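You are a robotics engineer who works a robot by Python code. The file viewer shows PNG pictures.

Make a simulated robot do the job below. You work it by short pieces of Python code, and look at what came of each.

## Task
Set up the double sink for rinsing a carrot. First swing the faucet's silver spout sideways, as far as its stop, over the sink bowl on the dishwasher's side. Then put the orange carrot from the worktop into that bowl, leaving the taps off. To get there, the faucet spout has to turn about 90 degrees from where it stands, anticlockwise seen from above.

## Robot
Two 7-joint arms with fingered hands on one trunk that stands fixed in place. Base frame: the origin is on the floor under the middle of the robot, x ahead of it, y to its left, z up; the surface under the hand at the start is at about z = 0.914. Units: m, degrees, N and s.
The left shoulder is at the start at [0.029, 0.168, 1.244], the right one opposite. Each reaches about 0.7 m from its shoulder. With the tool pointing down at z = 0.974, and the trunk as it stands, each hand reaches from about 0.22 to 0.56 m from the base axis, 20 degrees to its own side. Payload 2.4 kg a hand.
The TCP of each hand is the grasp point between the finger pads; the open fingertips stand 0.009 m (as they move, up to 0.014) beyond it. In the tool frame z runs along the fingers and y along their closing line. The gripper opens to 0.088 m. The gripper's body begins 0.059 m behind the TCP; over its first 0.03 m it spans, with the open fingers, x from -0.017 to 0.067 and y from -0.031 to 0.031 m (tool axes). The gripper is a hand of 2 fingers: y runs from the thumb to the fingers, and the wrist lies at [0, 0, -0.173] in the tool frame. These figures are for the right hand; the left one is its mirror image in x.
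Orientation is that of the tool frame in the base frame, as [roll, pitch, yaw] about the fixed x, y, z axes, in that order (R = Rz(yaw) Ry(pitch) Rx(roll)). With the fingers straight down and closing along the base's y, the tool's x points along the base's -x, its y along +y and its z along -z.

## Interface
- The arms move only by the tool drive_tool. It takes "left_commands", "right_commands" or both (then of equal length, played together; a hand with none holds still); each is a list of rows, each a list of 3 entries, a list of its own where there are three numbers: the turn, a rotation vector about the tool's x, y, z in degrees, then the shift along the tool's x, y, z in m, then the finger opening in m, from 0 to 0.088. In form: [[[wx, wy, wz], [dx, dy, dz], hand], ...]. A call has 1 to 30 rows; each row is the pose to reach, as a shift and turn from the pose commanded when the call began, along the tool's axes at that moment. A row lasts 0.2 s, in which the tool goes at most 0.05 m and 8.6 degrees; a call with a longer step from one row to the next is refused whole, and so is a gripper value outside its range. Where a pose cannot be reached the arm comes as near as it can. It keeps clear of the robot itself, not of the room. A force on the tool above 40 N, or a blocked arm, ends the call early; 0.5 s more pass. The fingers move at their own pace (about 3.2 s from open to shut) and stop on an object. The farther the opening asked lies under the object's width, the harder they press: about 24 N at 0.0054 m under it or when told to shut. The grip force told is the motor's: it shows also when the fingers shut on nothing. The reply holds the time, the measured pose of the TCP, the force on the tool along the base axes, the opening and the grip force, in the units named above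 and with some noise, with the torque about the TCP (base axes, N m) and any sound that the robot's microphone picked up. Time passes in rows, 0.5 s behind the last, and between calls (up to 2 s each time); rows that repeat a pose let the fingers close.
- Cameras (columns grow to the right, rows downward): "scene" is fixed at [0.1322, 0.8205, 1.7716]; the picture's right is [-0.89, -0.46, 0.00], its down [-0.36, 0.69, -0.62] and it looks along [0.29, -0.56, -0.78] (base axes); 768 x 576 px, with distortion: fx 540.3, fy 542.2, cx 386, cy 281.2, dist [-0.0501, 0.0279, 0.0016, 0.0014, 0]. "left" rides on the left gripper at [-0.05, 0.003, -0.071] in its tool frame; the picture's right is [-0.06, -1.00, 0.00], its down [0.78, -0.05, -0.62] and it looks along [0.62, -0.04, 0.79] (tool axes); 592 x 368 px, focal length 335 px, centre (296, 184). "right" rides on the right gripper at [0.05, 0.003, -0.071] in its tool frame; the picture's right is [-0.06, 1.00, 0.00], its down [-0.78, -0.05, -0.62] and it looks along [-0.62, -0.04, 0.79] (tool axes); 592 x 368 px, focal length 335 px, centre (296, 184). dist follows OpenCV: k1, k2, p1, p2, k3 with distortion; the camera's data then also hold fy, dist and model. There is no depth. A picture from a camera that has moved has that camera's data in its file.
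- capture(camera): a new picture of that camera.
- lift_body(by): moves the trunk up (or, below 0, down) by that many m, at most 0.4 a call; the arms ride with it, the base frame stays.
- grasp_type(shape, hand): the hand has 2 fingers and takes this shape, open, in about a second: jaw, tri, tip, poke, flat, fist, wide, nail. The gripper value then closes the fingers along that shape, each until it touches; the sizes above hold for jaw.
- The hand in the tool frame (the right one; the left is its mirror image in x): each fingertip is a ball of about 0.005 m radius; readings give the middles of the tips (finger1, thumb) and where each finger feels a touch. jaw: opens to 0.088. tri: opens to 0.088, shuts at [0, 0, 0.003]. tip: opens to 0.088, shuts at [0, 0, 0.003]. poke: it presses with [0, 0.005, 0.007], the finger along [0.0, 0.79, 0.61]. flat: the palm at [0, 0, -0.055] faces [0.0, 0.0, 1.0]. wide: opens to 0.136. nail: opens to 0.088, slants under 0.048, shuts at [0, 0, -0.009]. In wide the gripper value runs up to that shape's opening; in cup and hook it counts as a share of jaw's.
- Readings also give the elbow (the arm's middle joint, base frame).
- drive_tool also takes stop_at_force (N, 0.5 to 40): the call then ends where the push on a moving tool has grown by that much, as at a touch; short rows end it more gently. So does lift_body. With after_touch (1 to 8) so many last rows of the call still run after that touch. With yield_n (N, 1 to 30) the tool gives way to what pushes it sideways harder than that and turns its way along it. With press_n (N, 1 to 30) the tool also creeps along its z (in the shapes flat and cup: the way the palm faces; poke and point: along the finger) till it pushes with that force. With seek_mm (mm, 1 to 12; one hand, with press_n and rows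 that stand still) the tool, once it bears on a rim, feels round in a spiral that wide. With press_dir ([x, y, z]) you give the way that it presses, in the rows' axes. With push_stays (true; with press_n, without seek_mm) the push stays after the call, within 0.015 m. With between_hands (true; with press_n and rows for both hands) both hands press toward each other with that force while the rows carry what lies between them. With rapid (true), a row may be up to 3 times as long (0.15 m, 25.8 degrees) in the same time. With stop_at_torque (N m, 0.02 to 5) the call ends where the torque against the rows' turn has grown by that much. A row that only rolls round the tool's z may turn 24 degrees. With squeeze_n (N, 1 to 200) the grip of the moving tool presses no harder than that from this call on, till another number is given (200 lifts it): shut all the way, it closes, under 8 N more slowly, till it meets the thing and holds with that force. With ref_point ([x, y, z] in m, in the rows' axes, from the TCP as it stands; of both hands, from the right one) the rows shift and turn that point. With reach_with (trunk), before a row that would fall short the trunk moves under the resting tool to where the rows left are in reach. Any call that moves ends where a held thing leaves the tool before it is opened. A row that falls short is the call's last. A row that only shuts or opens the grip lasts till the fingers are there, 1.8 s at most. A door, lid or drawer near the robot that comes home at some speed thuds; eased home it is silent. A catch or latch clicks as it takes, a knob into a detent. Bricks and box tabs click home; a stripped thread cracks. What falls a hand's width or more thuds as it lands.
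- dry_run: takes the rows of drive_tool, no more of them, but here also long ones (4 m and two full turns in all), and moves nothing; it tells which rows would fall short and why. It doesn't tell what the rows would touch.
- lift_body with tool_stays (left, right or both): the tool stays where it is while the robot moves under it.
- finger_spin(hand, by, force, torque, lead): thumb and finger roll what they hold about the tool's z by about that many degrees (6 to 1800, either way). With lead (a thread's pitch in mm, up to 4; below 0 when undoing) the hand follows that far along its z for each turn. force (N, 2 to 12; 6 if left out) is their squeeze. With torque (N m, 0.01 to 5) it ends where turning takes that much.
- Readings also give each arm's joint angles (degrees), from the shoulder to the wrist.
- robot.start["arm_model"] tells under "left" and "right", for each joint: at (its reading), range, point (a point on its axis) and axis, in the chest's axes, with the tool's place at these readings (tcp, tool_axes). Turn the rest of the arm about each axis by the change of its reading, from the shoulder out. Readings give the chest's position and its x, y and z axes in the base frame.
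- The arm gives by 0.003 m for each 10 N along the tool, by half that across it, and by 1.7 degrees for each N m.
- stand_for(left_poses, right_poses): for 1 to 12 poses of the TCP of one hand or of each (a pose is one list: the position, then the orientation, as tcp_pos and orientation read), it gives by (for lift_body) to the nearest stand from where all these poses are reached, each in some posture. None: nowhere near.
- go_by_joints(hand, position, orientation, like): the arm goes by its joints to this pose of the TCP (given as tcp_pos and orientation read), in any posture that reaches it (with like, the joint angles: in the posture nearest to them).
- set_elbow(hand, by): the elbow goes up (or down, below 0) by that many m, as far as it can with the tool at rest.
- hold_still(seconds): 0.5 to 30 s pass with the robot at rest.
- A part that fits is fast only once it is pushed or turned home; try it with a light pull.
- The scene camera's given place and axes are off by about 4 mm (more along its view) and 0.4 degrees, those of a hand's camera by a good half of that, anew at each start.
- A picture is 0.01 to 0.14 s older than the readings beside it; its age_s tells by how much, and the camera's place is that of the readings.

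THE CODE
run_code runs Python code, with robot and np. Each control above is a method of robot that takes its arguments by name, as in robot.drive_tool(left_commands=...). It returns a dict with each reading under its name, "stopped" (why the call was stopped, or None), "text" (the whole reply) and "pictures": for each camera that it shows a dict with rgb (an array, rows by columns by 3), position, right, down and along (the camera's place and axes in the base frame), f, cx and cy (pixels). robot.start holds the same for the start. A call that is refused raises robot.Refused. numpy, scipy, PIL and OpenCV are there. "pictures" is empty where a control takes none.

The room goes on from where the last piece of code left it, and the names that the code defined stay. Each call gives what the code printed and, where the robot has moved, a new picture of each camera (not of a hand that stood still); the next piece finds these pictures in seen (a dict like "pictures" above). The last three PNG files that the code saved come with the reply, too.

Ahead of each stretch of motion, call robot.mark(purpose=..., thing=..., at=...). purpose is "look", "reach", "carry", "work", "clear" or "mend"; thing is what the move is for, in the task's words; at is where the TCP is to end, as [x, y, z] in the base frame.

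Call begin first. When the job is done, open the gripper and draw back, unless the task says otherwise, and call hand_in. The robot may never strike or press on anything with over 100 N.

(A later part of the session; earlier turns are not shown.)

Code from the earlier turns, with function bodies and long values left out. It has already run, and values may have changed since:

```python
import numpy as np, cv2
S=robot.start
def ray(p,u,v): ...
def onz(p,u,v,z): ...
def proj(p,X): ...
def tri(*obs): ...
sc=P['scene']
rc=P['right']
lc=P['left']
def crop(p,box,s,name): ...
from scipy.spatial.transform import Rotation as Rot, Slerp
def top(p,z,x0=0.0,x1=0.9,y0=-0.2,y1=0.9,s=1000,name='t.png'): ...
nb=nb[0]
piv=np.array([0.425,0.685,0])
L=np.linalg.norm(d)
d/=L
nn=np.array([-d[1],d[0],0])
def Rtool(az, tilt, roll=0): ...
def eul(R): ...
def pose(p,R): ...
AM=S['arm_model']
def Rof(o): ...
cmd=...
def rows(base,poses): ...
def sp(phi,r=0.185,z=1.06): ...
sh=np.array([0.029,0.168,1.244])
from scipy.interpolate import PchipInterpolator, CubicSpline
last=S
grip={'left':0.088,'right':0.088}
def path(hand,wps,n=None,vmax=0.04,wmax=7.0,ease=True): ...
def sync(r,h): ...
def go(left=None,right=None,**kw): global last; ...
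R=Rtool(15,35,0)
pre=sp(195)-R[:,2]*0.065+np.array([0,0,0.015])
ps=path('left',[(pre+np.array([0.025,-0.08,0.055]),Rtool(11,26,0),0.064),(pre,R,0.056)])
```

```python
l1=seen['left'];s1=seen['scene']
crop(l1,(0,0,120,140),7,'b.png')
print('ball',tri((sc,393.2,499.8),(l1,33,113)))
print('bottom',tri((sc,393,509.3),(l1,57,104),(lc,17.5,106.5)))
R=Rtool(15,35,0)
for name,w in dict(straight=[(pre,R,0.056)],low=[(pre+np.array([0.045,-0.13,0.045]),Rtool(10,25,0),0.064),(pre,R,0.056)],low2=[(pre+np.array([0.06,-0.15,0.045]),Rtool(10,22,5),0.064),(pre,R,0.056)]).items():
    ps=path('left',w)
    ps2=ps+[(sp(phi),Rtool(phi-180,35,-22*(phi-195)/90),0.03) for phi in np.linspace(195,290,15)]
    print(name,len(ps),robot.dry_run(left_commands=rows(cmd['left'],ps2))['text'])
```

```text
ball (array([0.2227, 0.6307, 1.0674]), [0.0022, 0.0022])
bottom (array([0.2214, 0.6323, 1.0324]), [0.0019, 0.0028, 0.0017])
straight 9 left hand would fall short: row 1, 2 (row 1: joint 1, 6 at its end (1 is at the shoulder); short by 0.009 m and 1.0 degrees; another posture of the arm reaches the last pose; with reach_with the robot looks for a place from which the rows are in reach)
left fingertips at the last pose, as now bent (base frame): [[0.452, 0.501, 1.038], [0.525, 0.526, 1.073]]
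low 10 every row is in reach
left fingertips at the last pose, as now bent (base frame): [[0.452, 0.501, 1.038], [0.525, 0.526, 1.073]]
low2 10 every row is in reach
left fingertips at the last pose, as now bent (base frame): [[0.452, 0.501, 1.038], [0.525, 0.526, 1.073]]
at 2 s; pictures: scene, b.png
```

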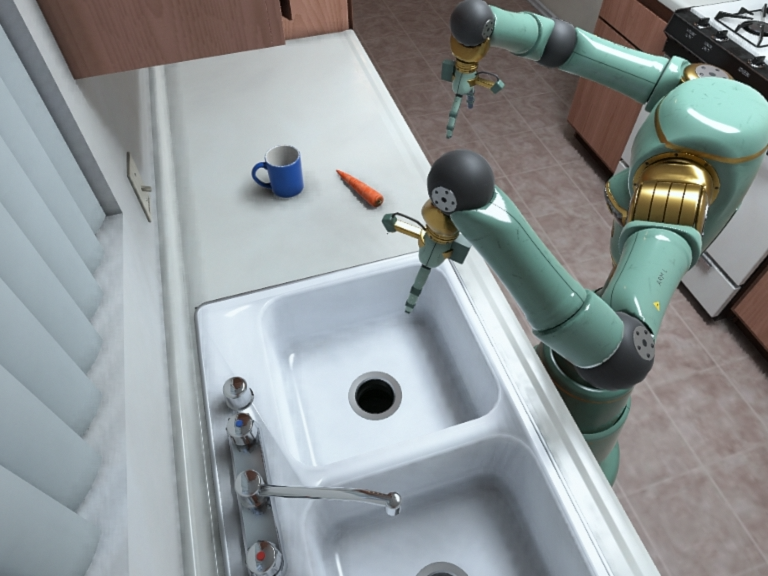

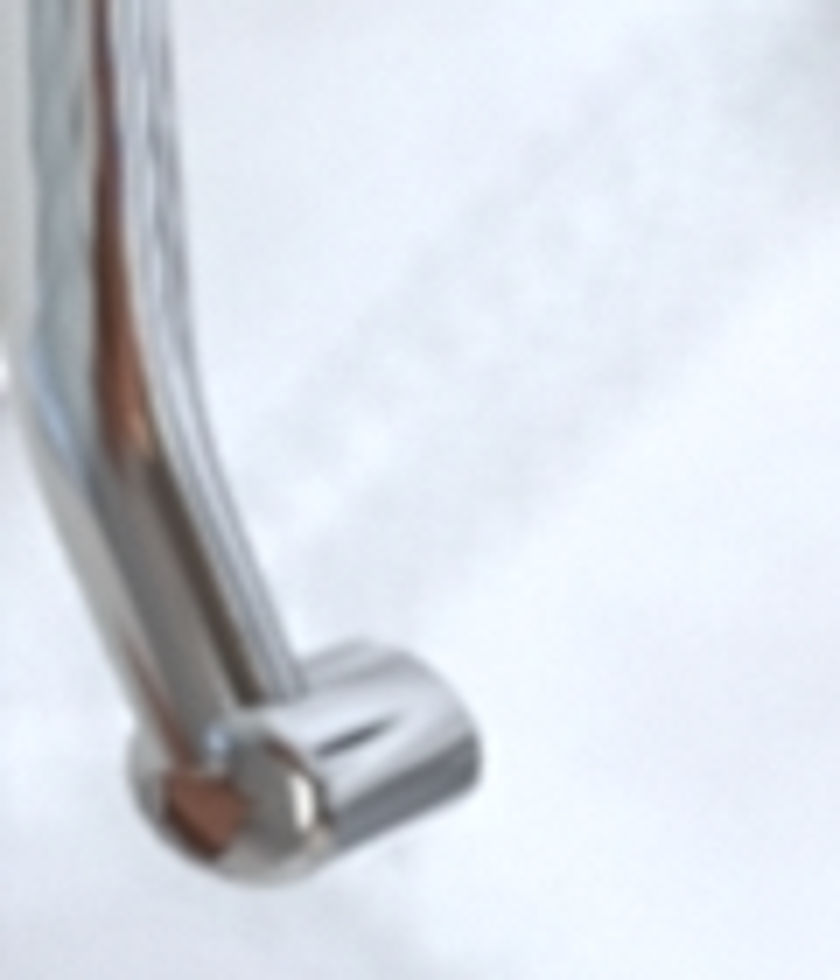

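```python
for u,v in [(100,0),(105,200),(112,390),(165,560),(215,690)]:
    o,r_=ray(l1,u/7-.43,v/7-.43);X=o+r_*((piv-o)@nn)/(r_@nn);print(X,(X-piv)@d)
def ok(left=None,right=None):
    a={h+'_commands':rows(cmd[h],ps) for h,ps in (('left',left),('right',right)) if ps}
    t=robot.dry_run(**a)['text']
    good='fall short' not in t
    if not good: print(t)
    return good
ps=path('left',[(pre+np.array([0.045,-0.13,0.045]),Rtool(10,25,0),0.064),(pre,R,0.056)])
if ok(ps): r=go(left=ps)
```

```text
[0.3005 0.6522 1.0334] 0.1287554505494158
[0.2819 0.6473 1.0457] 0.14796688468918942
[0.2645 0.6427 1.057 ] 0.16598066652881838
[0.248  0.6383 1.0608] 0.18305829424834685
[0.2347 0.6348 1.0625] 0.19685194581420698
clock: 2.9
left_tcp_pos: [0.2902, 0.4338, 1.2464]
left_orientation: [179.4, 10.4, -175.5]
left_force: [-0.1, 0.4, 0.0]
left_torque: [-0.02, 0.02, 0.0]
left_opening: 0.0667
left_grasp_force: 1.0
left_shape: jaw
left_fingertips: [[-0.0006, 0.0365, 0.0037], [-0.0004, -0.038, 0.0035]]
left_joint angles: [165.8, 88.5, -127.0, 97.7, -86.5, 116.0, -76.4]
left_elbow: [0.0512, 0.4384, 1.2645]
left hand out of reach, approached as far as the arm can: row 1 (row 1: joint 1, 6 at its end (1 is at the shoulder); short by 0.009 m and 1.0 degrees)
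right_tcp_pos: [0.3955, 0.0428, 1.2115]
right_orientation: [-179.8, -0.1, 179.9]
right_force: [-0.2, 0.3, -0.3]
right_torque: [0.01, -0.02, -0.01]
right_opening: 0.088
right_grasp_force: 0.0
right_shape: jaw
right_fingertips: [[-0.0001, 0.0487, 0.0039], [0.0006, -0.05, 0.0029]]
right_joint angles: [97.0, 5.3, -65.6, 77.3, 89.3, -115.3, -17.0]
right_elbow: [0.2998, -0.1705, 1.2778]
left joints allow a turn about the tool's z of: [90.0, -250.0]
trunk travel left (down, up): [-0.473, 0.376]
chest position: [0.0136, 0.0019, 1.2439]
chest axes: [[0.9992, -0.0001, -0.0401], [0.0, 1.0, -0.0019], [0.0401, 0.0019, 0.9992]]
at 3 s; pictures: scene, left
```

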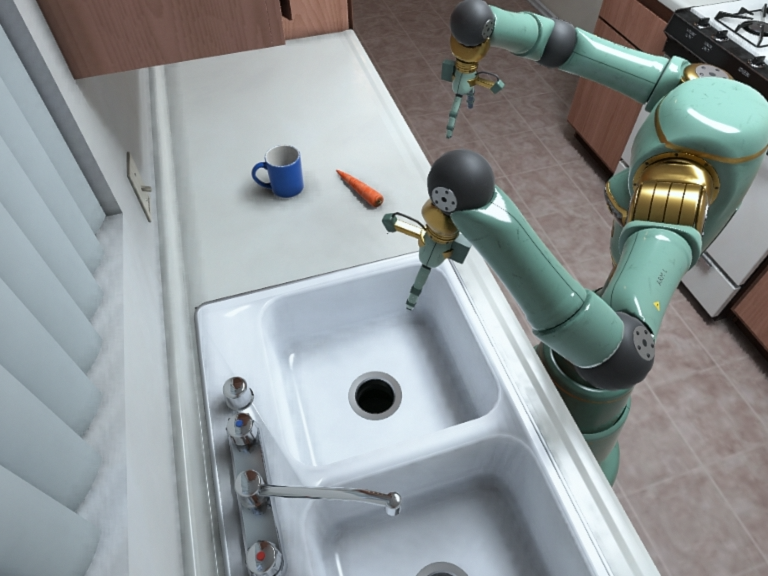

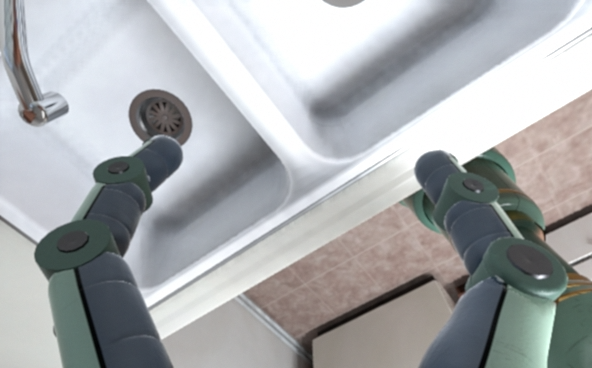

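```python
from scipy.optimize import least_squares
def fk(h,q,r=None,dz=0):
    r=r or last;M=AM[h]
    C=np.array(r['chest axes']).T;c=np.array(r['chest position'])+[0,0,dz]
    Rr=np.eye(3);t=np.zeros(3);pts=[]
    for i in range(7):
        p=np.array(M['point'][i]);a=np.array(M['axis'][i]);a=a/np.linalg.norm(a)
        pts.append(C@(Rr@p+t)+c)
        Ri=Rot.from_rotvec(a*np.radians(q[i]-M['at'][i])).as_matrix()
        t=Rr@(p-Ri@p)+t;Rr=Rr@Ri
    return C@(Rr@np.array(M['tcp'])+t)+c, C@Rr@np.array(M['tool_axes']).T, np.array(pts)
q0=np.array(last['left_joint angles'])
p_,R_,pts=fk('left',q0);print(p_,eul(R_),pts[3])
def ik(h,p,R,qs,dz=0,w=2e-4,elz=None):
    rg=np.array(AM[h]['range'])
    def f(q):
        a,b,pts=fk(h,q,dz=dz)
        e=np.r_[(a-p),0.2*Rot.from_matrix(R.T@b).as_rotvec(),w*np.radians(q-qs)*5]
        if elz is not None: e=np.r_[e,0.05*(pts[3][2]-elz)]
        return e
    s=least_squares(f,np.clip(qs,rg[:,0]+.1,rg[:,1]-.1),bounds=(rg[:,0],rg[:,1]))
    a,b,pts=fk(h,s.x,dz=dz)
    return s.x,np.linalg.norm(a-p),pts
np.set_printoptions(precision=3,suppress=True,linewidth=150)
q=q0
for p_,R_,g in ps+[(sp(phi),Rtool(phi-180,35,-22*(phi-195)/90),0.03) for phi in np.linspace(195,290,8)]:
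    q,e,pts=ik('left',p_,R_,q);print(p_,q.round(0),round(e,4),pts[3])
qa,e,pts=ik('left',pre,R,q0,elz=1.2);print(qa,e,pts[3])
for t in np.linspace(0,1,9):
    a,b,pts=fk('left',q0+(qa-q0)*t);print(a,eul(b))
```

```text
[0.2863 0.4307 1.2463] [ 179.252    10.5632 -175.4533] [0.0535 0.4373 1.2667]
[0.288 0.437 1.24 ] [ 170.   90. -132.   97.  -88.  115.  -78.] 0.0004 [0.052 0.438 1.261]
[0.28  0.449 1.223] [ 164.   96. -124.  101.  -93.  115.  -79.] 0.0 [0.042 0.439 1.233]
[0.27  0.468 1.198] [ 164.  105. -120.  104. -100.  114.  -83.] 0.0 [0.028 0.435 1.195]
[0.259 0.489 1.179] [ 163.  112. -116.  104. -106.  112.  -89.] 0.0 [0.015 0.428 1.166]
[0.249 0.513 1.164] [ 162.  116. -113.  103. -110.  109.  -95.] 0.0 [0.006 0.421 1.148]
[0.238 0.539 1.151] [ 161.  119. -111.   99. -112.  106. -101.] 0.0 [-0.     0.416  1.138]
[0.228 0.568 1.14 ] [ 161.  120. -108.   93. -114.  103. -108.] 0.0 [-0.004  0.414  1.134]
[0.219 0.599 1.132] [ 161.  120. -107.   85. -116.   99. -114.] 0.0 [-0.004  0.415  1.136]
[0.212 0.62  1.129] [ 161.  119. -106.   79. -116.   97. -119.] 0.0 [-0.002  0.417  1.141]
[0.21  0.627 1.128] [ 161.  118. -105.   76. -116.   96. -120.] 0.0 [-0.001  0.418  1.143]
[0.246 0.637 1.06 ] [ 168.  120. -121.   68. -116.   82. -123.] 0.0 [0.014 0.413 1.129]
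[0.263 0.597 1.06 ] [ 168.  128. -122.   87. -126.   85.  -98.] 0.0 [0.008 0.396 1.098]
[0.288 0.561 1.06 ] [ 170.  130. -130.   98. -135.   86.  -73.] 0.0 [0.014 0.388 1.086]
[0.321 0.532 1.06 ] [ 170.  124. -142.  102. -140.   84.  -45.] 0.0 [0.022 0.4   1.103]
[0.36  0.512 1.06 ] [ 143.   94. -147.  100. -129.   67.    0.] 0.0 [0.045 0.438 1.225]
[0.402 0.501 1.06 ] [ 128.   75. -145.   91. -122.   63.   26.] 0.0 [0.112 0.425 1.276]
[0.446 0.501 1.06 ] [ 116.   60. -140.   75. -114.   63.   38.] 0.0 [0.175 0.393 1.285]
[0.488 0.511 1.06 ] [ 102.   45. -134.   46. -102.   64.   38.] 0.0 [0.235 0.345 1.261]
[ 123.357  115.124  -94.648   76.239  -93.879   77.95  -115.619] 6.845134443378349e-06 [-0.046  0.424  1.195]
[0.286 0.431 1.246] [ 179.252   10.563 -175.453]
[0.295 0.445 1.229] [-176.895   13.87  -175.726]
[0.3   0.462 1.211] [-173.908   17.349 -175.08 ]
[0.3   0.483 1.194] [-171.876   20.843 -173.695]
[0.295 0.508 1.177] [-170.9     24.229 -171.805]
[0.284 0.535 1.161] [-171.099   27.415 -169.688]
[0.266 0.565 1.147] [-172.603   30.328 -167.648]
[0.242 0.596 1.136] [-175.537   32.889 -165.993]
[0.21  0.627 1.128] [-179.999   34.997 -164.999]
at 3 s; pictures: none, as the robot has not moved
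```

```python
qa,e,pts=ik('left',pre,R,q0,elz=1.18);print(qa)
r=robot.go_by_joints(hand='left',position=pre.tolist(),orientation=eul(R).tolist(),like=qa.tolist());last=r;print(r['text'])
sync(r,'left');grip['left']=r['left_opening']
```

```text
[ 135.618  115.737  -98.554   76.24  -100.615   83.605 -116.347]
clock: 4.8
left_tcp_pos: [0.2103, 0.6284, 1.1277]
left_orientation: [-179.9, 34.7, -165.1]
left_force: [-0.7, 0.6, 0.1]
left_torque: [0.02, 0.01, 0.0]
left_opening: 0.0558
left_grasp_force: 0.0
left_shape: jaw
left_fingertips: [[0.0005, 0.0329, 0.0042], [-0.0005, -0.0335, 0.0033]]
left_joint angles: [127.9, 115.9, -95.6, 77.2, -96.5, 80.8, -115.7]
left_elbow: [-0.0443, 0.422, 1.1869]
right_tcp_pos: [0.3959, 0.0427, 1.2112]
right_orientation: [-179.8, -0.2, 179.9]
right_force: [-0.2, -0.2, 0.7]
right_torque: [0.0, 0.02, 0.01]
right_opening: 0.088
right_grasp_force: 0.2
right_shape: jaw
right_fingertips: [[-0.0001, 0.0487, 0.0039], [0.0006, -0.05, 0.0029]]
right_joint angles: [96.9, 5.3, -65.7, 77.1, 89.2, -115.2, -17.3]
right_elbow: [0.2998, -0.1705, 1.2778]
trunk travel left (down, up): [-0.473, 0.376]
chest position: [0.0128, 0.0027, 1.246]
chest axes: [[0.9992, -0.0001, -0.0394], [0.0, 1.0, -0.0022], [0.0394, 0.0022, 0.9992]]
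at 5 s; pictures: scene, left
```

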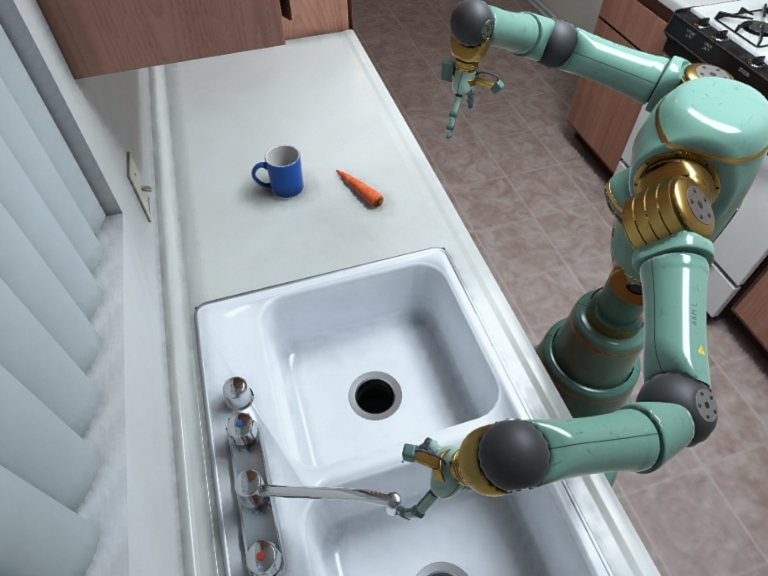

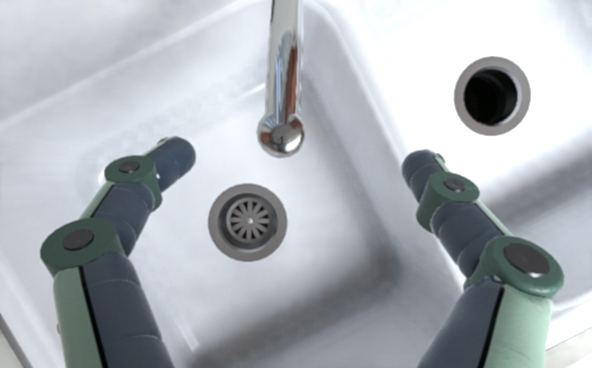

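```python
np.set_printoptions(precision=4)
l2=seen['left']
print('ball',tri((sc,393.2,499.8),(l1,33,113),(l2,281,134)),tri((l1,33,113),(l2,281,134)))
print('drain',tri((sc,375,395.6),(l2,492.5,95.5)),'drain2',tri((lc,132,91),(l1,161,119),(l2,248,222)))
for (a,b,v,z) in [(265,302,100,1.062),(267,303,50,1.06),(271,302,2,1.052),(257,305,134,1.067)]:
    A=onz(l2,a,v,z);B=onz(l2,b,v,z);m=(A+B)/2;print(m,np.linalg.norm(A-B),np.degrees(np.arctan2(*(m-piv)[1::-1]))%360,np.linalg.norm((m-piv)[:2]))
print(proj(l2,sp(195)))
```

```text
ball (array([0.2222, 0.6332, 1.0665]), [0.0038, 0.002, 0.0037]) (array([0.2221, 0.6369, 1.0605]), [0.0002, 0.0002])
drain (array([0.3957, 0.3674, 0.7303]), [0.0029, 0.0029]) drain2 (array([0.1143, 0.6541, 0.7372]), [0.0013, 0.0009, 0.0005])
[0.237  0.6405 1.062 ] 0.016660443464327972 193.31563687004075 0.1931936775469658
[0.2589 0.6467 1.06  ] 0.016281568304922295 192.9860217774877 0.1705084007055779
[0.2827 0.6534 1.052 ] 0.014624735852476865 192.51125359390812 0.1457322205801428
[0.2217 0.6368 1.067 ] 0.02102341999423182 193.32999943566156 0.20888122947097845
[[296.775   83.4781]]
at 5 s; pictures: none, as the robot has not moved
```

```python
piv=np.array([0.425,0.688,0]);PH0=194.4
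def SP(phi,g=0.023): return (sp(phi,0.18,1.053),Rtool(phi-180,35,-22*(phi-PH0)/90),g)
g0=SP(PH0)
ps=path('left',[(g0[0],g0[1],0.032)],n=7)+[g0]
arc=[SP(x) for x in np.linspace(PH0,290,20)[1:]]
robot.mark(purpose='reach',thing="faucet's silver spout",at=g0[0].tolist())
if ok(ps+arc): r=go(left=ps)
```

```text
clock: 7.5
left_tcp_pos: [0.2508, 0.6416, 1.0527]
left_orientation: [-179.9, 35.1, -165.1]
left_force: [0.0, -0.4, 0.0]
left_torque: [0.05, -0.03, 0.0]
left_opening: 0.0217
left_grasp_force: 0.0
left_shape: jaw
left_fingertips: [[-0.0002, 0.0166, 0.0035], [0.0002, -0.0169, 0.003]]
left_joint angles: [133.6, 110.9, -118.5, 66.1, -89.8, 63.0, -120.5]
left_elbow: [-0.0192, 0.4274, 1.1848]
right_tcp_pos: [0.3955, 0.0426, 1.2115]
right_orientation: [-179.8, -0.1, 179.9]
right_force: [1.2, 0.1, -1.0]
right_torque: [0.02, 0.03, -0.02]
right_opening: 0.088
right_grasp_force: 0.0
right_shape: jaw
right_fingertips: [[-0.0001, 0.0487, 0.0039], [0.0006, -0.05, 0.0029]]
right_joint angles: [96.9, 5.4, -65.6, 77.3, 89.3, -115.3, -17.2]
right_elbow: [0.2998, -0.1705, 1.2778]
left joints allow a turn about the tool's z of: [50.0, -290.0]
trunk travel left (down, up): [-0.473, 0.376]
chest position: [0.0129, 0.0027, 1.2457]
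chest axes: [[0.9992, -0.0001, -0.0396], [0.0, 1.0, -0.0022], [0.0396, 0.0022, 0.9992]]
at 7 s; pictures: scene, left
```

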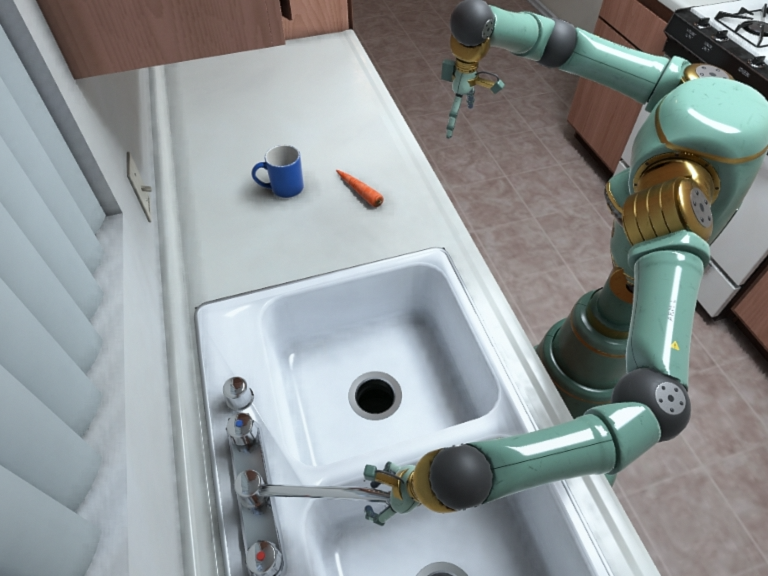

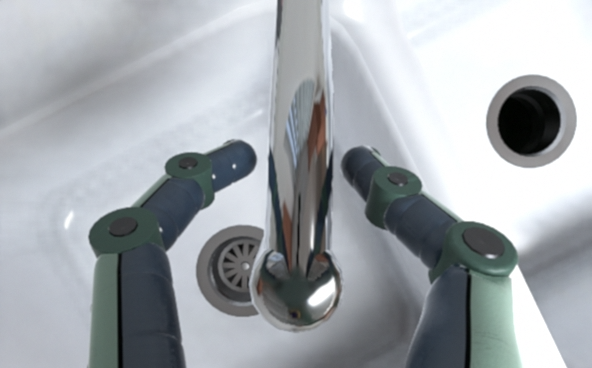

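```python
l3=seen['left']
print(tri((l3,296,287),(l2,281,134)),tri((l3,296,287),(l1,33,113)))
# plane of the tube from l3 (overhead), height from l1 (side view)
o,a=ray(l3,301,160);_,b=ray(l3,303,2);n3=np.cross(a,b)
for u,v in [(100,0),(105,200),(112,390),(165,560),(215,690)]:
    o1,r_=ray(l1,u/7-.43,v/7-.43);X=o1+r_*((o-o1)@n3)/(r_@n3);print(X,np.linalg.norm((X-piv)[:2]),proj(l3,X))
p,Rr=cmd['left'];print([p+Rr@np.array(t) for t in last['left_fingertips']])
print('drain',tri((l3,531,121),(l2,492.5,95.5)))
crop(l3,(160,80,440,350),4,'b.png')
```

```text
(array([0.2223, 0.6363, 1.064 ]), [0.0007, 0.0007]) (array([0.2224, 0.6354, 1.0625]), [0.0003, 0.0003])
[0.3    0.6565 1.0275] 0.128930304922646 [[302.9809   4.7759]]
[0.281  0.6514 1.0402] 0.14853478967005773 [[302.3681  52.9838]]
[0.2633 0.6466 1.0518] 0.1668995303863951 [[301.6415 110.145 ]]
[0.2467 0.6417 1.0563] 0.18425112443516306 [[300.7823 177.7443]]
[0.2333 0.6378 1.0586] 0.19820289959624843 [[300.0511 235.2663]]
[array([0.2486, 0.6599, 1.0502]), array([0.2564, 0.6273, 1.0504])]
drain (array([0.3942, 0.3729, 0.7349]), [0.0012, 0.0012])
at 7 s; pictures: b.png
```

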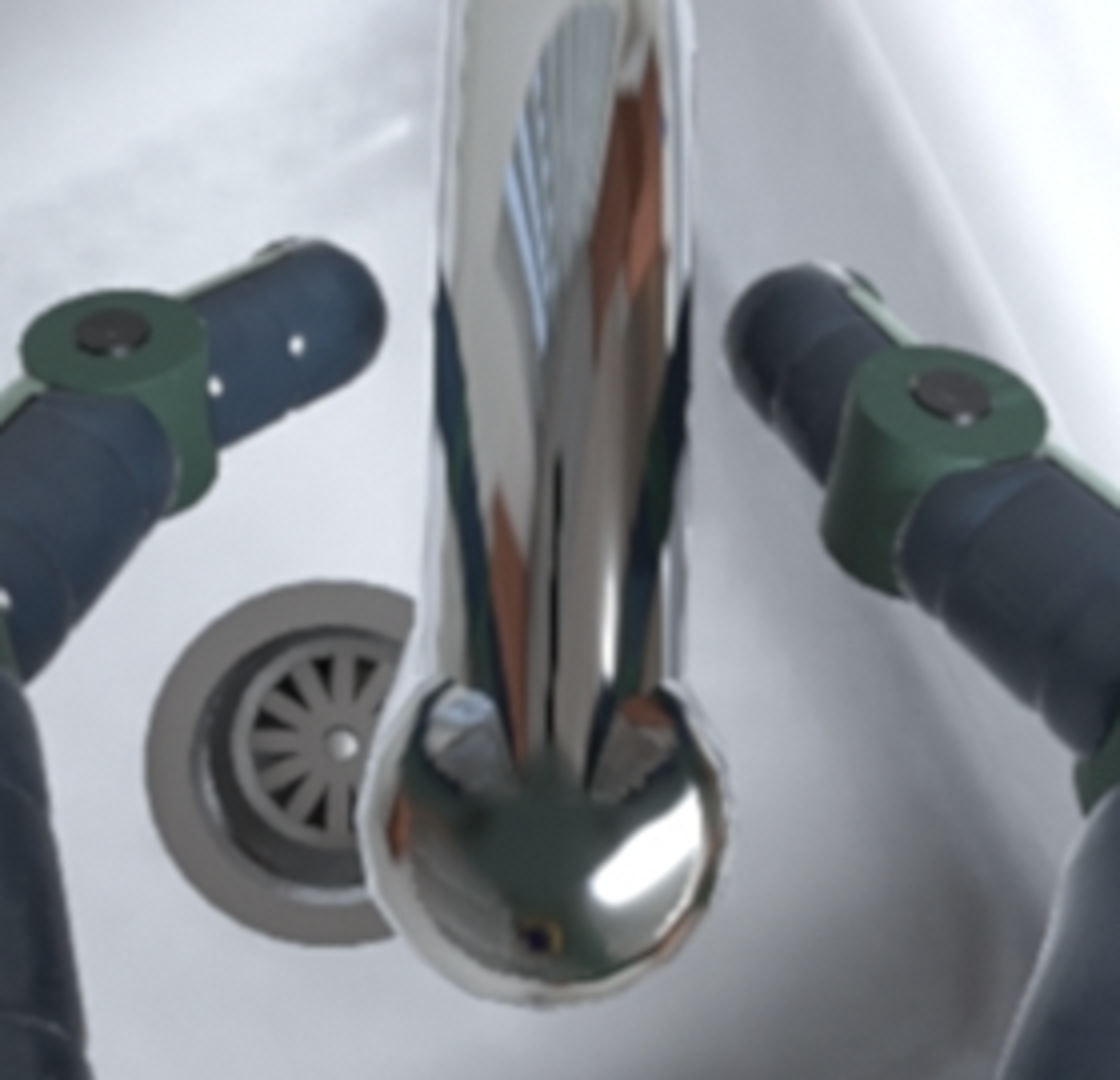

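```python
def SP(phi,g=0.023):
    ro=-20*(phi-PH0)/90
    return (sp(phi,0.18,1.053+0.0166*np.sin(np.radians(-ro))),Rtool(phi-180,35,ro),g)
n=22;t=(np.arange(n)+.5)/n;v=np.minimum(1,np.minimum(t,1-t)/0.2);u=np.cumsum(v)/v.sum()
arc=[SP(PH0+(274-PH0)*x) for x in u]
robot.mark(purpose='work',thing="faucet's silver spout",at=SP(287)[0].tolist())
if ok(arc+[SP(x) for x in (278,282,286,290,293)]): r=go(left=arc)
```

```text
clock: 12.2
left_tcp_pos: [0.4369, 0.5069, 1.0595]
left_orientation: [-158.4, 33.4, -73.6]
left_force: [-0.8, 0.0, 0.0]
left_torque: [0.03, -0.02, 0.0]
left_opening: 0.0228
left_grasp_force: 0.1
left_shape: jaw
left_fingertips: [[0.0002, 0.017, 0.0038], [0.0002, -0.0169, 0.003]]
left_touch: [[-0.0001, 0.012, 0.0049], -]
left_joint angles: [107.5, 67.2, -122.9, 78.1, -121.4, 69.5, 31.3]
left_elbow: [0.1552, 0.4098, 1.2647]
right_tcp_pos: [0.3955, 0.0428, 1.2116]
right_orientation: [-179.8, -0.1, 179.9]
right_force: [-0.3, 0.2, 0.8]
right_torque: [0.01, 0.01, -0.02]
right_opening: 0.088
right_grasp_force: 0.1
right_shape: jaw
right_fingertips: [[-0.0001, 0.0487, 0.0039], [0.0006, -0.05, 0.0029]]
right_joint angles: [97.0, 5.3, -65.5, 77.5, 89.4, -115.4, -16.9]
right_elbow: [0.2998, -0.1705, 1.2778]
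left joints allow a turn about the tool's z of: [200.0, -140.0]
trunk travel left (down, up): [-0.473, 0.376]
chest position: [0.0146, 0.003, 1.2448]
chest axes: [[0.9992, -0.0001, -0.0406], [0.0, 1.0, -0.0018], [0.0406, 0.0018, 0.9992]]
at 12 s; pictures: scene, left
```

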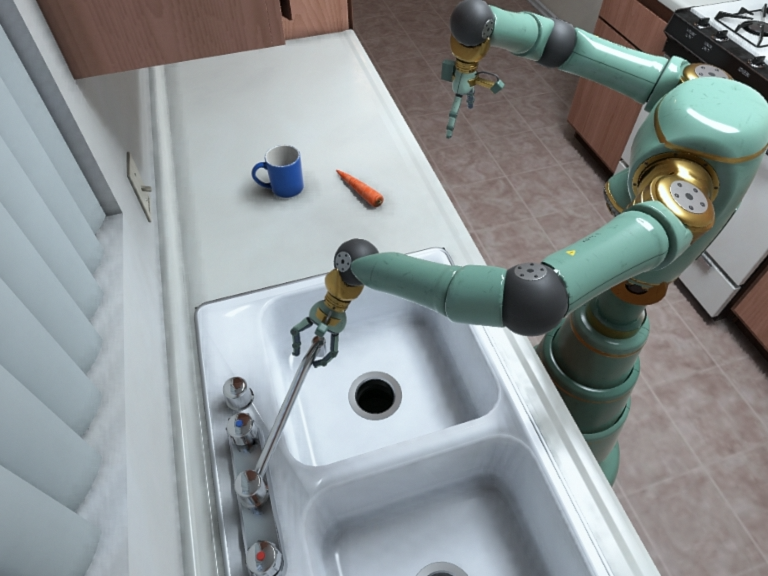

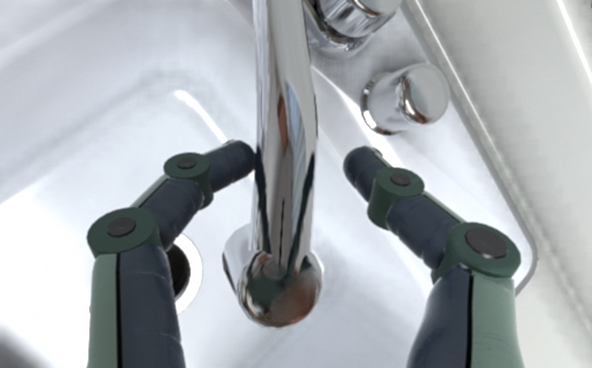

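```python
arc=[SP(x) for x in np.arange(275.2,294,1.2)]
if ok(arc): r=go(left=arc,stop_at_force=4.5)
p=np.array(r['left_tcp_pos'])-piv;print(np.degrees(np.arctan2(p[1],p[0]))%360,r['stopped'])
```

```text
clock: 16.0
left_tcp_pos: [0.4905, 0.5188, 1.0586]
left_orientation: [-154.4, 32.0, -53.6]
left_force: [-5.3, -2.1, -5.8]
left_torque: [0.01, -0.02, -0.04]
left_opening: 0.0266
left_grasp_force: 0.1
left_shape: jaw
left_fingertips: [[-0.0004, 0.0228, 0.0046], [0.0002, -0.0169, 0.003]]
left_touch: [[-0.0006, 0.0198, 0.0037], -]
left_joint angles: [95.4, 45.1, -117.9, 39.2, -110.0, 69.7, 32.7]
left_elbow: [0.241, 0.3436, 1.2418]
right_tcp_pos: [0.3956, 0.0427, 1.2116]
right_orientation: [-179.8, -0.1, 179.9]
right_force: [-0.8, 0.5, 0.1]
right_torque: [-0.02, 0.03, 0.02]
right_opening: 0.088
right_grasp_force: 0.0
right_shape: jaw
right_fingertips: [[-0.0001, 0.0487, 0.0039], [0.0006, -0.05, 0.0029]]
right_joint angles: [97.1, 5.3, -65.5, 77.5, 89.4, -115.4, -16.8]
right_elbow: [0.2998, -0.1705, 1.2778]
left joints allow a turn about the tool's z of: [200.0, -140.0]
trunk travel left (down, up): [-0.473, 0.376]
chest position: [0.0148, 0.0028, 1.2447]
chest axes: [[0.9992, -0.0001, -0.0408], [0.0, 1.0, -0.0016], [0.0408, 0.0016, 0.9992]]
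stopped in row 16 (left hand): the force on the tool changed by as much as was asked; the commanded pose now lies on the row's line, as far along as the tool got
291.16220980654026 stopped in row 16 (left hand): the force on the tool changed by as much as was asked; the commanded pose now lies on the row's line, as far along as the tool got
at 16 s; pictures: scene, left
```

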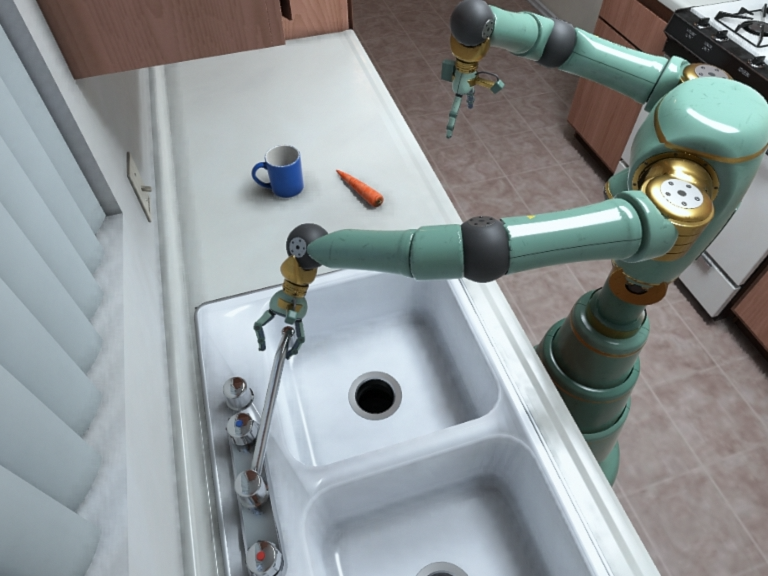

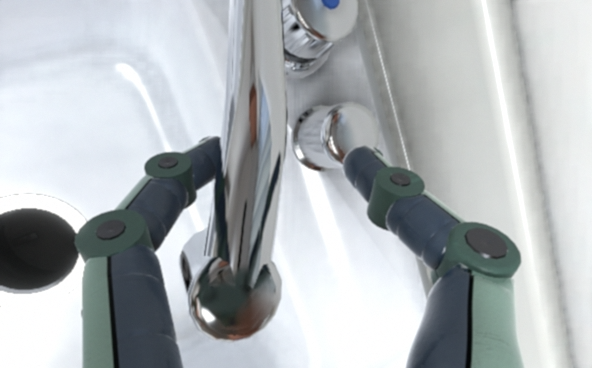

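```python
l4=seen['left'];s4=seen['scene']
X=onz(l4,235,296,1.063);print(X,np.degrees(np.arctan2(*(X-piv)[1::-1]))%360,np.linalg.norm((X-piv)[:2]))
crop(s4,(200,280,400,576),4,'a.png')
# carrot outline
def cmask(p):
    h=cv2.cvtColor(p['rgb'],cv2.COLOR_RGB2HSV);m=((h[...,0]<14)&(h[...,1]>120)&(h[...,2]>110)).astype(np.uint8)
    n,lab,st,ce=cv2.connectedComponentsWithStats(m);c=proj(p,[0.61,0.01,0.93])[0]
    i=min(range(1,n),key=lambda i:np.linalg.norm(ce[i]-c)+(1e3 if st[i,4]<100 else 0));return lab==i
head=np.array([0.5574,0.0331,0.935]);tip=np.array([0.7074,-0.0298,0.921])
ax=(tip-head)/np.linalg.norm(tip-head)
m=cmask(rc);vs,us=np.nonzero(m);T=[]
for u,v in zip(us,vs):
    o,dd=ray(rc,u,v);nn_=np.cross(dd,ax);nn_/=np.linalg.norm(nn_)
    s_=np.linalg.lstsq(np.stack([ax,-dd],1),o-head,rcond=None)[0][0];T.append((s_,(o-head)@nn_))
T=np.array(T)
for s_ in np.arange(0.01,0.16,0.015):
    k=abs(T[:,0]-s_)<0.003;print(round(s_,3),T[k,1].min().round(4),T[k,1].max().round(4))
for dz in (0,-0.05,-0.1,-0.15):
  for t in (30,35,40,45):
    Rg=Rtool(-23,t);w=np.array([0.603,0.014,0.928])-0.173*Rg[:,2]
    Rp=Rtool(35,t);w2=np.array([0.48,0.32,0.755])-0.173*Rp[:,2]
    print(dz,t,np.linalg.norm(w-sh-[0,0,dz]).round(3),np.linalg.norm(w2-sh-[0,0,dz]).round(3))
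```

```text
[0.4854 0.4855 1.063 ] 286.59813841819243 0.21134514189776193
0.01 -0.0158 0.0146
0.025 -0.016 0.0139
0.04 -0.0152 0.0131
0.055 -0.0143 0.0124
0.07 -0.0134 0.0113
0.085 -0.0119 0.0102
0.1 -0.0109 0.0091
0.115 -0.0093 0.0074
0.13 -0.0075 0.0061
0.145 -0.0059 0.0054
0 30 0.535 0.52
0 35 0.526 0.516
0 40 0.518 0.514
0 45 0.512 0.514
-0.05 30 0.522 0.488
-0.05 35 0.512 0.484
-0.05 40 0.502 0.481
-0.05 45 0.495 0.48
-0.1 30 0.513 0.461
-0.1 35 0.502 0.455
-0.1 40 0.492 0.451
-0.1 45 0.483 0.448
-0.15 30 0.509 0.437
-0.15 35 0.497 0.43
-0.15 40 0.486 0.424
-0.15 45 0.475 0.42
at 16 s; pictures: a.png
```

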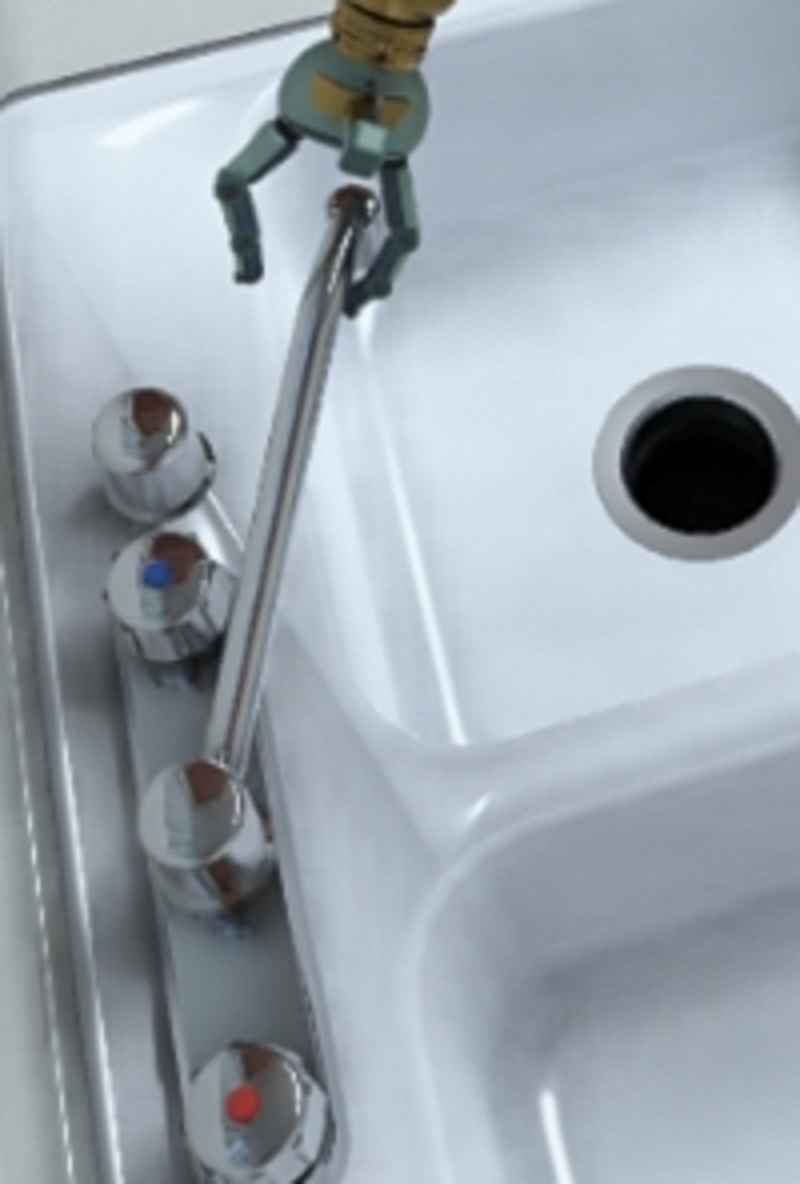

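```python
top(sc,0.737,x0=0.1,x1=0.75,y0=0.05,y1=0.7,s=1400,name='t.png')
G=0.06
rel=[SP(x,G) for x in (290.6,289.6,288.4,287.2)]
p_,R_,_=rel[-1]
rel+=[(p_-R_[:,2]*a+np.array([0,0,b]),R_,G) for a,b in ((0.008,0.002),(0.024,0.008),(0.045,0.018))]
TILT=38
Rg=Rtool(-23,TILT);gp=np.array([0.606,0.014,0.928]);DZ=-0.10
hov=gp-Rg[:,2]*0.07+np.array([0,0,-DZ+0.01])
save=dict(cmd),dict(grip)
cmd['left']=rel[-1][:2];grip['left']=G
trav=path('left',[(np.array([0.50,0.33,1.14]),Rtool(55,36,-8),G),(hov,Rg,G)],n=22)
cmd.update(save[0]);grip.update(save[1])
allL=rel+trav
print(max(np.degrees(Rot.from_matrix(a[1].T@b[1]).magnitude()) for a,b in zip(allL,allL[1:])),max(np.linalg.norm(a[0]-b[0]) for a,b in zip(allL,allL[1:])))
for tgt,az in (([0.36,-0.22,1.19],-20),([0.38,-0.2,1.18],0),([0.37,-0.22,1.17],-30)):
    rp=path('right',[(np.array(tgt),Rtool(az,0),0.088)],n=12)
    allR=[(cmd['right'][0],cmd['right'][1],0.088)]*7+rp+[rp[-1]]*10
    print(tgt,ok(allL,allR))
    q=np.array(last['right_joint angles'])
    for p_,R_,g in rp[::3]+[rp[-1]]:
        q,e,pts=ik('right',p_,R_,q);print(p_,q.round(0),round(e,4),pts[3])
q=np.array(last['left_joint angles'])
for p_,R_,g in allL[::2]:
    q,e,pts=ik('left',p_,R_,q);print(p_,q.round(0),round(e,4),pts[3],pts[5])
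```

```text
7.767888667393061 0.032870662981564366
[0.36, -0.22, 1.19] True
[0.3949 0.0378 1.2113] [  97.    6.  -66.   77.   90. -115.  -17.] 0.0 [ 0.3002 -0.1694  1.2796]
[ 0.3855 -0.0318  1.2055] [  96.   21.  -66.   91.   94. -115.  -12.] 0.0 [ 0.2916 -0.2383  1.2717]
[ 0.374  -0.1169  1.1985] [  94.   38.  -65.  102.   97. -115.  -11.] 0.0 [ 0.2597 -0.3123  1.2632]
[ 0.3628 -0.1994  1.1917] [  92.   53.  -64.  107.   98. -115.  -16.] 0.0 [ 0.2127 -0.3687  1.256 ]
[ 0.36 -0.22  1.19] [  91.   57.  -63.  107.   98. -115.  -18.] 0.0 [ 0.1997 -0.3798  1.2545]
[0.38, -0.2, 1.18] True
[0.3953 0.0381 1.2111] [  97.    6.  -66.   77.   90. -115.  -18.] 0.0 [ 0.3002 -0.1689  1.2794]
[ 0.3912 -0.0261  1.2027] [  95.   19.  -66.   89.   93. -115.  -18.] 0.0 [ 0.2936 -0.2313  1.2695]
[ 0.3861 -0.1048  1.1924] [  93.   34.  -65.   99.   95. -115.  -24.] 0.0 [ 0.2682 -0.2986  1.2583]
[ 0.3812 -0.181   1.1825] [  90.   48.  -63.  103.   94. -115.  -35.] 0.0 [ 0.2306 -0.3512  1.249 ]
[ 0.38 -0.2   1.18] [  89.   51.  -63.  103.   94. -115.  -38.] 0.0 [ 0.2201 -0.3621  1.2473]
[0.37, -0.22, 1.17] True
[0.3951 0.0378 1.2109] [  97.    6.  -66.   77.   90. -115.  -17.] 0.0 [ 0.3003 -0.1694  1.2792]
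[ 0.3883 -0.0318  1.1999] [  95.   20.  -66.   91.   93. -115.   -9.] 0.0 [ 0.2923 -0.2376  1.2666]
[ 0.38   -0.1169  1.1863] [  91.   37.  -64.  102.   95. -115.   -6.] 0.0 [ 0.2616 -0.3104  1.2522]
[ 0.372  -0.1994  1.1733] [  88.   52.  -62.  106.   94. -114.   -9.] 0.0 [ 0.2155 -0.3664  1.2431]
[ 0.37 -0.22  1.17] [  87.   56.  -62.  106.   94. -114.  -10.] 0.0 [ 0.2028 -0.3775  1.2417]
[0.4883 0.5195 1.0591] [  95.   46. -118.   40. -110.   69.   32.] 0.0 [0.2377 0.3447 1.243 ] [0.4749 0.4084 1.1911]
[0.4818 0.5172 1.0589] [  97.   49. -119.   47. -112.   69.   33.] 0.0 [0.2259 0.3576 1.249 ] [0.4652 0.407  1.1914]
[0.4774 0.511  1.067 ] [ 100.   52. -119.   53. -113.   71.   34.] 0.0 [0.2171 0.3659 1.2567] [0.459  0.4014 1.1997]
[0.4735 0.4876 1.1113] [ 108.   54. -119.   62. -115.   79.   36.] 0.0 [0.2066 0.3726 1.2796] [0.4551 0.378  1.244 ]
[0.4746 0.4795 1.1143] [ 109.   55. -119.   65. -115.   80.   35.] 0.0 [0.2037 0.3747 1.282 ] [0.4522 0.3706 1.2469]
[0.4783 0.4546 1.1225] [ 111.   56. -119.   73. -116.   80.   31.] 0.0 [0.1972 0.3788 1.2881] [0.4443 0.3489 1.2552]
[0.4851 0.4127 1.1325] [ 114.   56. -119.   82. -116.   80.   23.] 0.0 [0.1932 0.3803 1.2955] [0.434  0.3156 1.2663]
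[0.4935 0.3652 1.1387] [ 116.   55. -118.   88. -115.   78.   14.] 0.0 [0.1963 0.3762 1.302 ] [0.4273 0.2815 1.275 ]
[0.5029 0.3144 1.1399] [ 116.   52. -117.   92. -113.   75.    6.] 0.0 [0.2047 0.3678 1.3066] [0.423  0.2473 1.2779]
[0.5138 0.2605 1.1372] [ 115.   49. -116.   95. -114.   69.   -1.] 0.0 [0.2158 0.3569 1.3085] [0.4184 0.2128 1.2735]
[0.526  0.2034 1.1309] [ 113.   44. -115.   95. -113.   63.  -10.] 0.0 [0.2324 0.3391 1.3082] [0.421  0.1787 1.2662]
[0.5397 0.1431 1.1208] [ 110.   37. -114.   92. -111.   56.  -21.] 0.0 [0.253  0.3131 1.3038] [0.4314 0.1431 1.2558]
[0.5537 0.0832 1.1074] [ 106.   30. -112.   84. -107.   49.  -35.] 0.0 [0.2739 0.2795 1.2935] [0.4485 0.1065 1.2428]
[0.5631 0.0441 1.097 ] [ 103.   24. -110.   77. -102.   46.  -47.] 0.0 [0.2863 0.2529 1.2822] [0.4629 0.0814 1.2331]
[0.5663 0.0308 1.0932] [ 101.   21. -109.   74. -100.   45.  -51.] 0.0 [0.29   0.2428 1.2775] [0.4682 0.0725 1.2295]
at 16 s; pictures: scene, t.png
```

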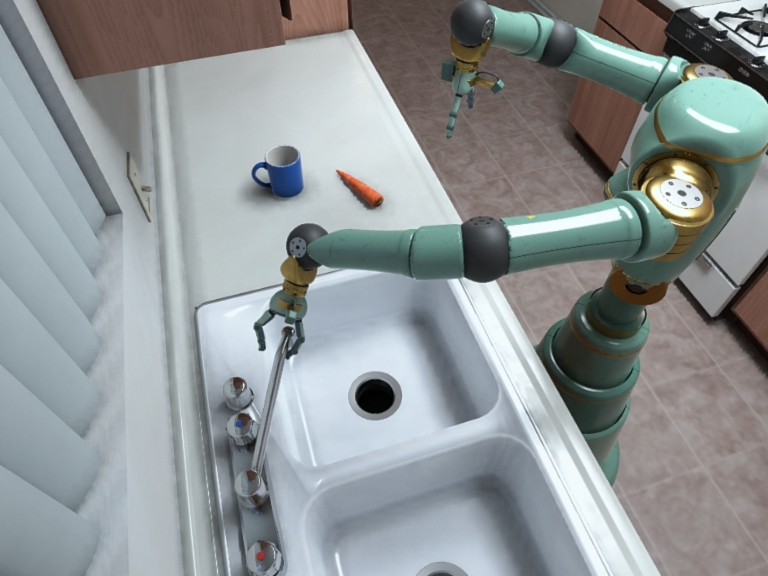

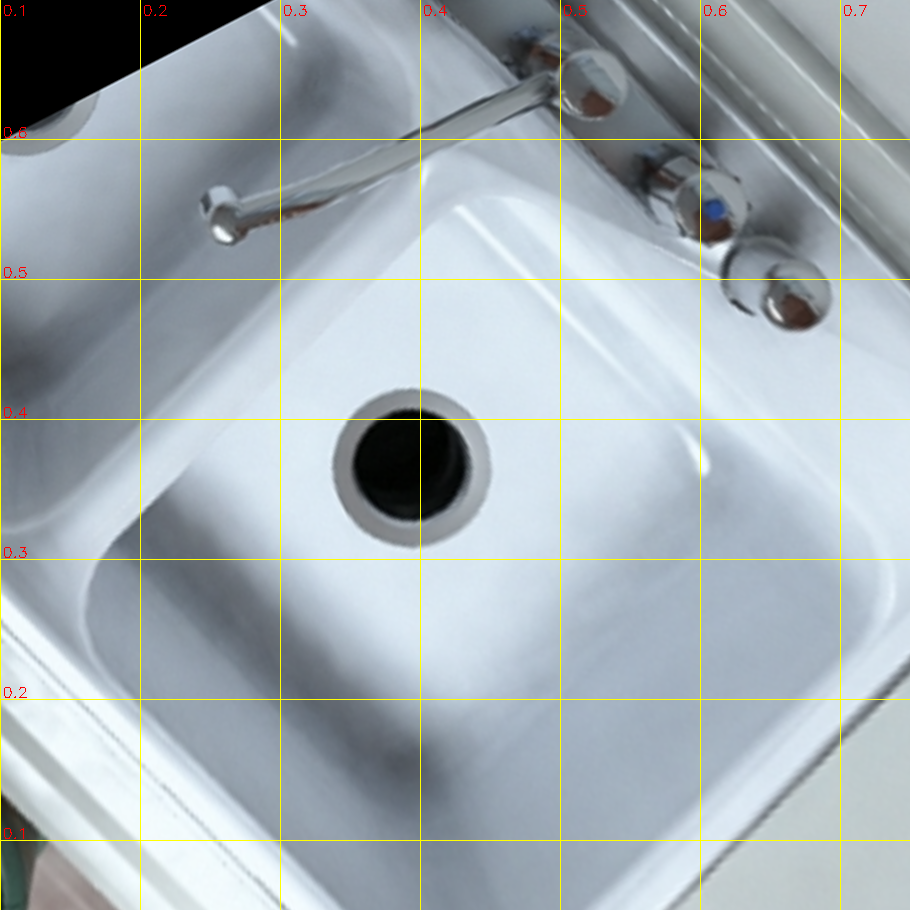

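```python
robot.mark(purpose='clear',thing="faucet's silver spout",at=rel[-1][0].tolist())
r=go(left=rel)
if not r['stopped'] and np.linalg.norm(np.array(r['left_tcp_pos'])-rel[-1][0])<0.008:
    sync(r,'left')
    trav=path('left',[(np.array([0.50,0.33,1.13]),Rtool(55,36,-8),G),(hov,Rg,G)],n=22)
    rp=path('right',[(np.array([0.39,-0.21,1.17]),Rtool(-15,12,10),0.088)],n=12)
    allR=rp+[rp[-1]]*10
    robot.mark(purpose='reach',thing="orange carrot",at=gp.tolist())
    if ok(trav,allR): r=go(trav,allR)
```

```text
clock: 17.9
left_tcp_pos: [0.4739, 0.4873, 1.1119]
left_orientation: [-154.8, 32.4, -58.5]
left_force: [-0.3, -0.3, -0.4]
left_torque: [-0.02, 0.0, -0.02]
left_opening: 0.0596
left_grasp_force: 0.1
left_shape: jaw
left_fingertips: [[0.0004, 0.0352, 0.0043], [-0.0007, -0.0347, 0.003]]
left_joint angles: [108.4, 55.1, -118.7, 64.8, -115.9, 80.1, 37.4]
left_elbow: [0.2003, 0.3798, 1.2809]
right_tcp_pos: [0.3957, 0.0428, 1.2114]
right_orientation: [-179.8, -0.1, 179.9]
right_force: [0.7, 0.3, -0.4]
right_torque: [-0.01, -0.04, 0.0]
right_opening: 0.088
right_grasp_force: 0.1
right_shape: jaw
right_fingertips: [[-0.0001, 0.0487, 0.0039], [0.0006, -0.05, 0.0029]]
right_joint angles: [97.0, 5.3, -65.5, 77.5, 89.4, -115.4, -16.8]
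right_elbow: [0.2998, -0.1705, 1.2778]
left joints allow a turn about the tool's z of: [210.0, -140.0]
trunk travel left (down, up): [-0.473, 0.376]
chest position: [0.015, 0.0027, 1.2448]
chest axes: [[0.9992, 0.0, -0.041], [0.0, 1.0, -0.0015], [0.041, 0.0015, 0.9992]]
clock: 23.4
left_tcp_pos: [0.5645, 0.0312, 1.0905]
left_orientation: [179.7, 37.8, 156.9]
left_force: [-0.1, -0.3, 0.8]
left_torque: [0.07, -0.01, -0.01]
left_opening: 0.0596
left_grasp_force: 0.0
left_shape: jaw
left_fingertips: [[0.0004, 0.0352, 0.0043], [-0.0007, -0.0347, 0.003]]
left_joint angles: [103.0, 22.0, -111.1, 76.0, -100.3, 44.2, -49.7]
left_elbow: [0.2875, 0.2464, 1.2849]
right_tcp_pos: [0.3869, -0.2133, 1.1694]
right_orientation: [170.0, 11.8, 162.8]
right_force: [0.4, -0.5, -0.1]
right_torque: [0.03, -0.03, 0.04]
right_opening: 0.088
right_grasp_force: 0.0
right_shape: jaw
right_fingertips: [[-0.0001, 0.0487, 0.0039], [0.0006, -0.05, 0.0029]]
right_joint angles: [95.3, 63.8, -73.0, 113.7, 92.2, -93.6, -23.7]
right_elbow: [0.1697, -0.4011, 1.2592]
left joints allow a turn about the tool's z of: [120.0, -230.0]
right joints allow a turn about the tool's z of: [190.0, -140.0]
trunk travel left (down, up): [-0.473, 0.376]
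chest position: [0.0143, -0.001, 1.2441]
chest axes: [[0.9992, 0.0, -0.0411], [0.0, 1.0, 0.0008], [0.0411, -0.0008, 0.9992]]
at 23 s; pictures: scene, right, left
```

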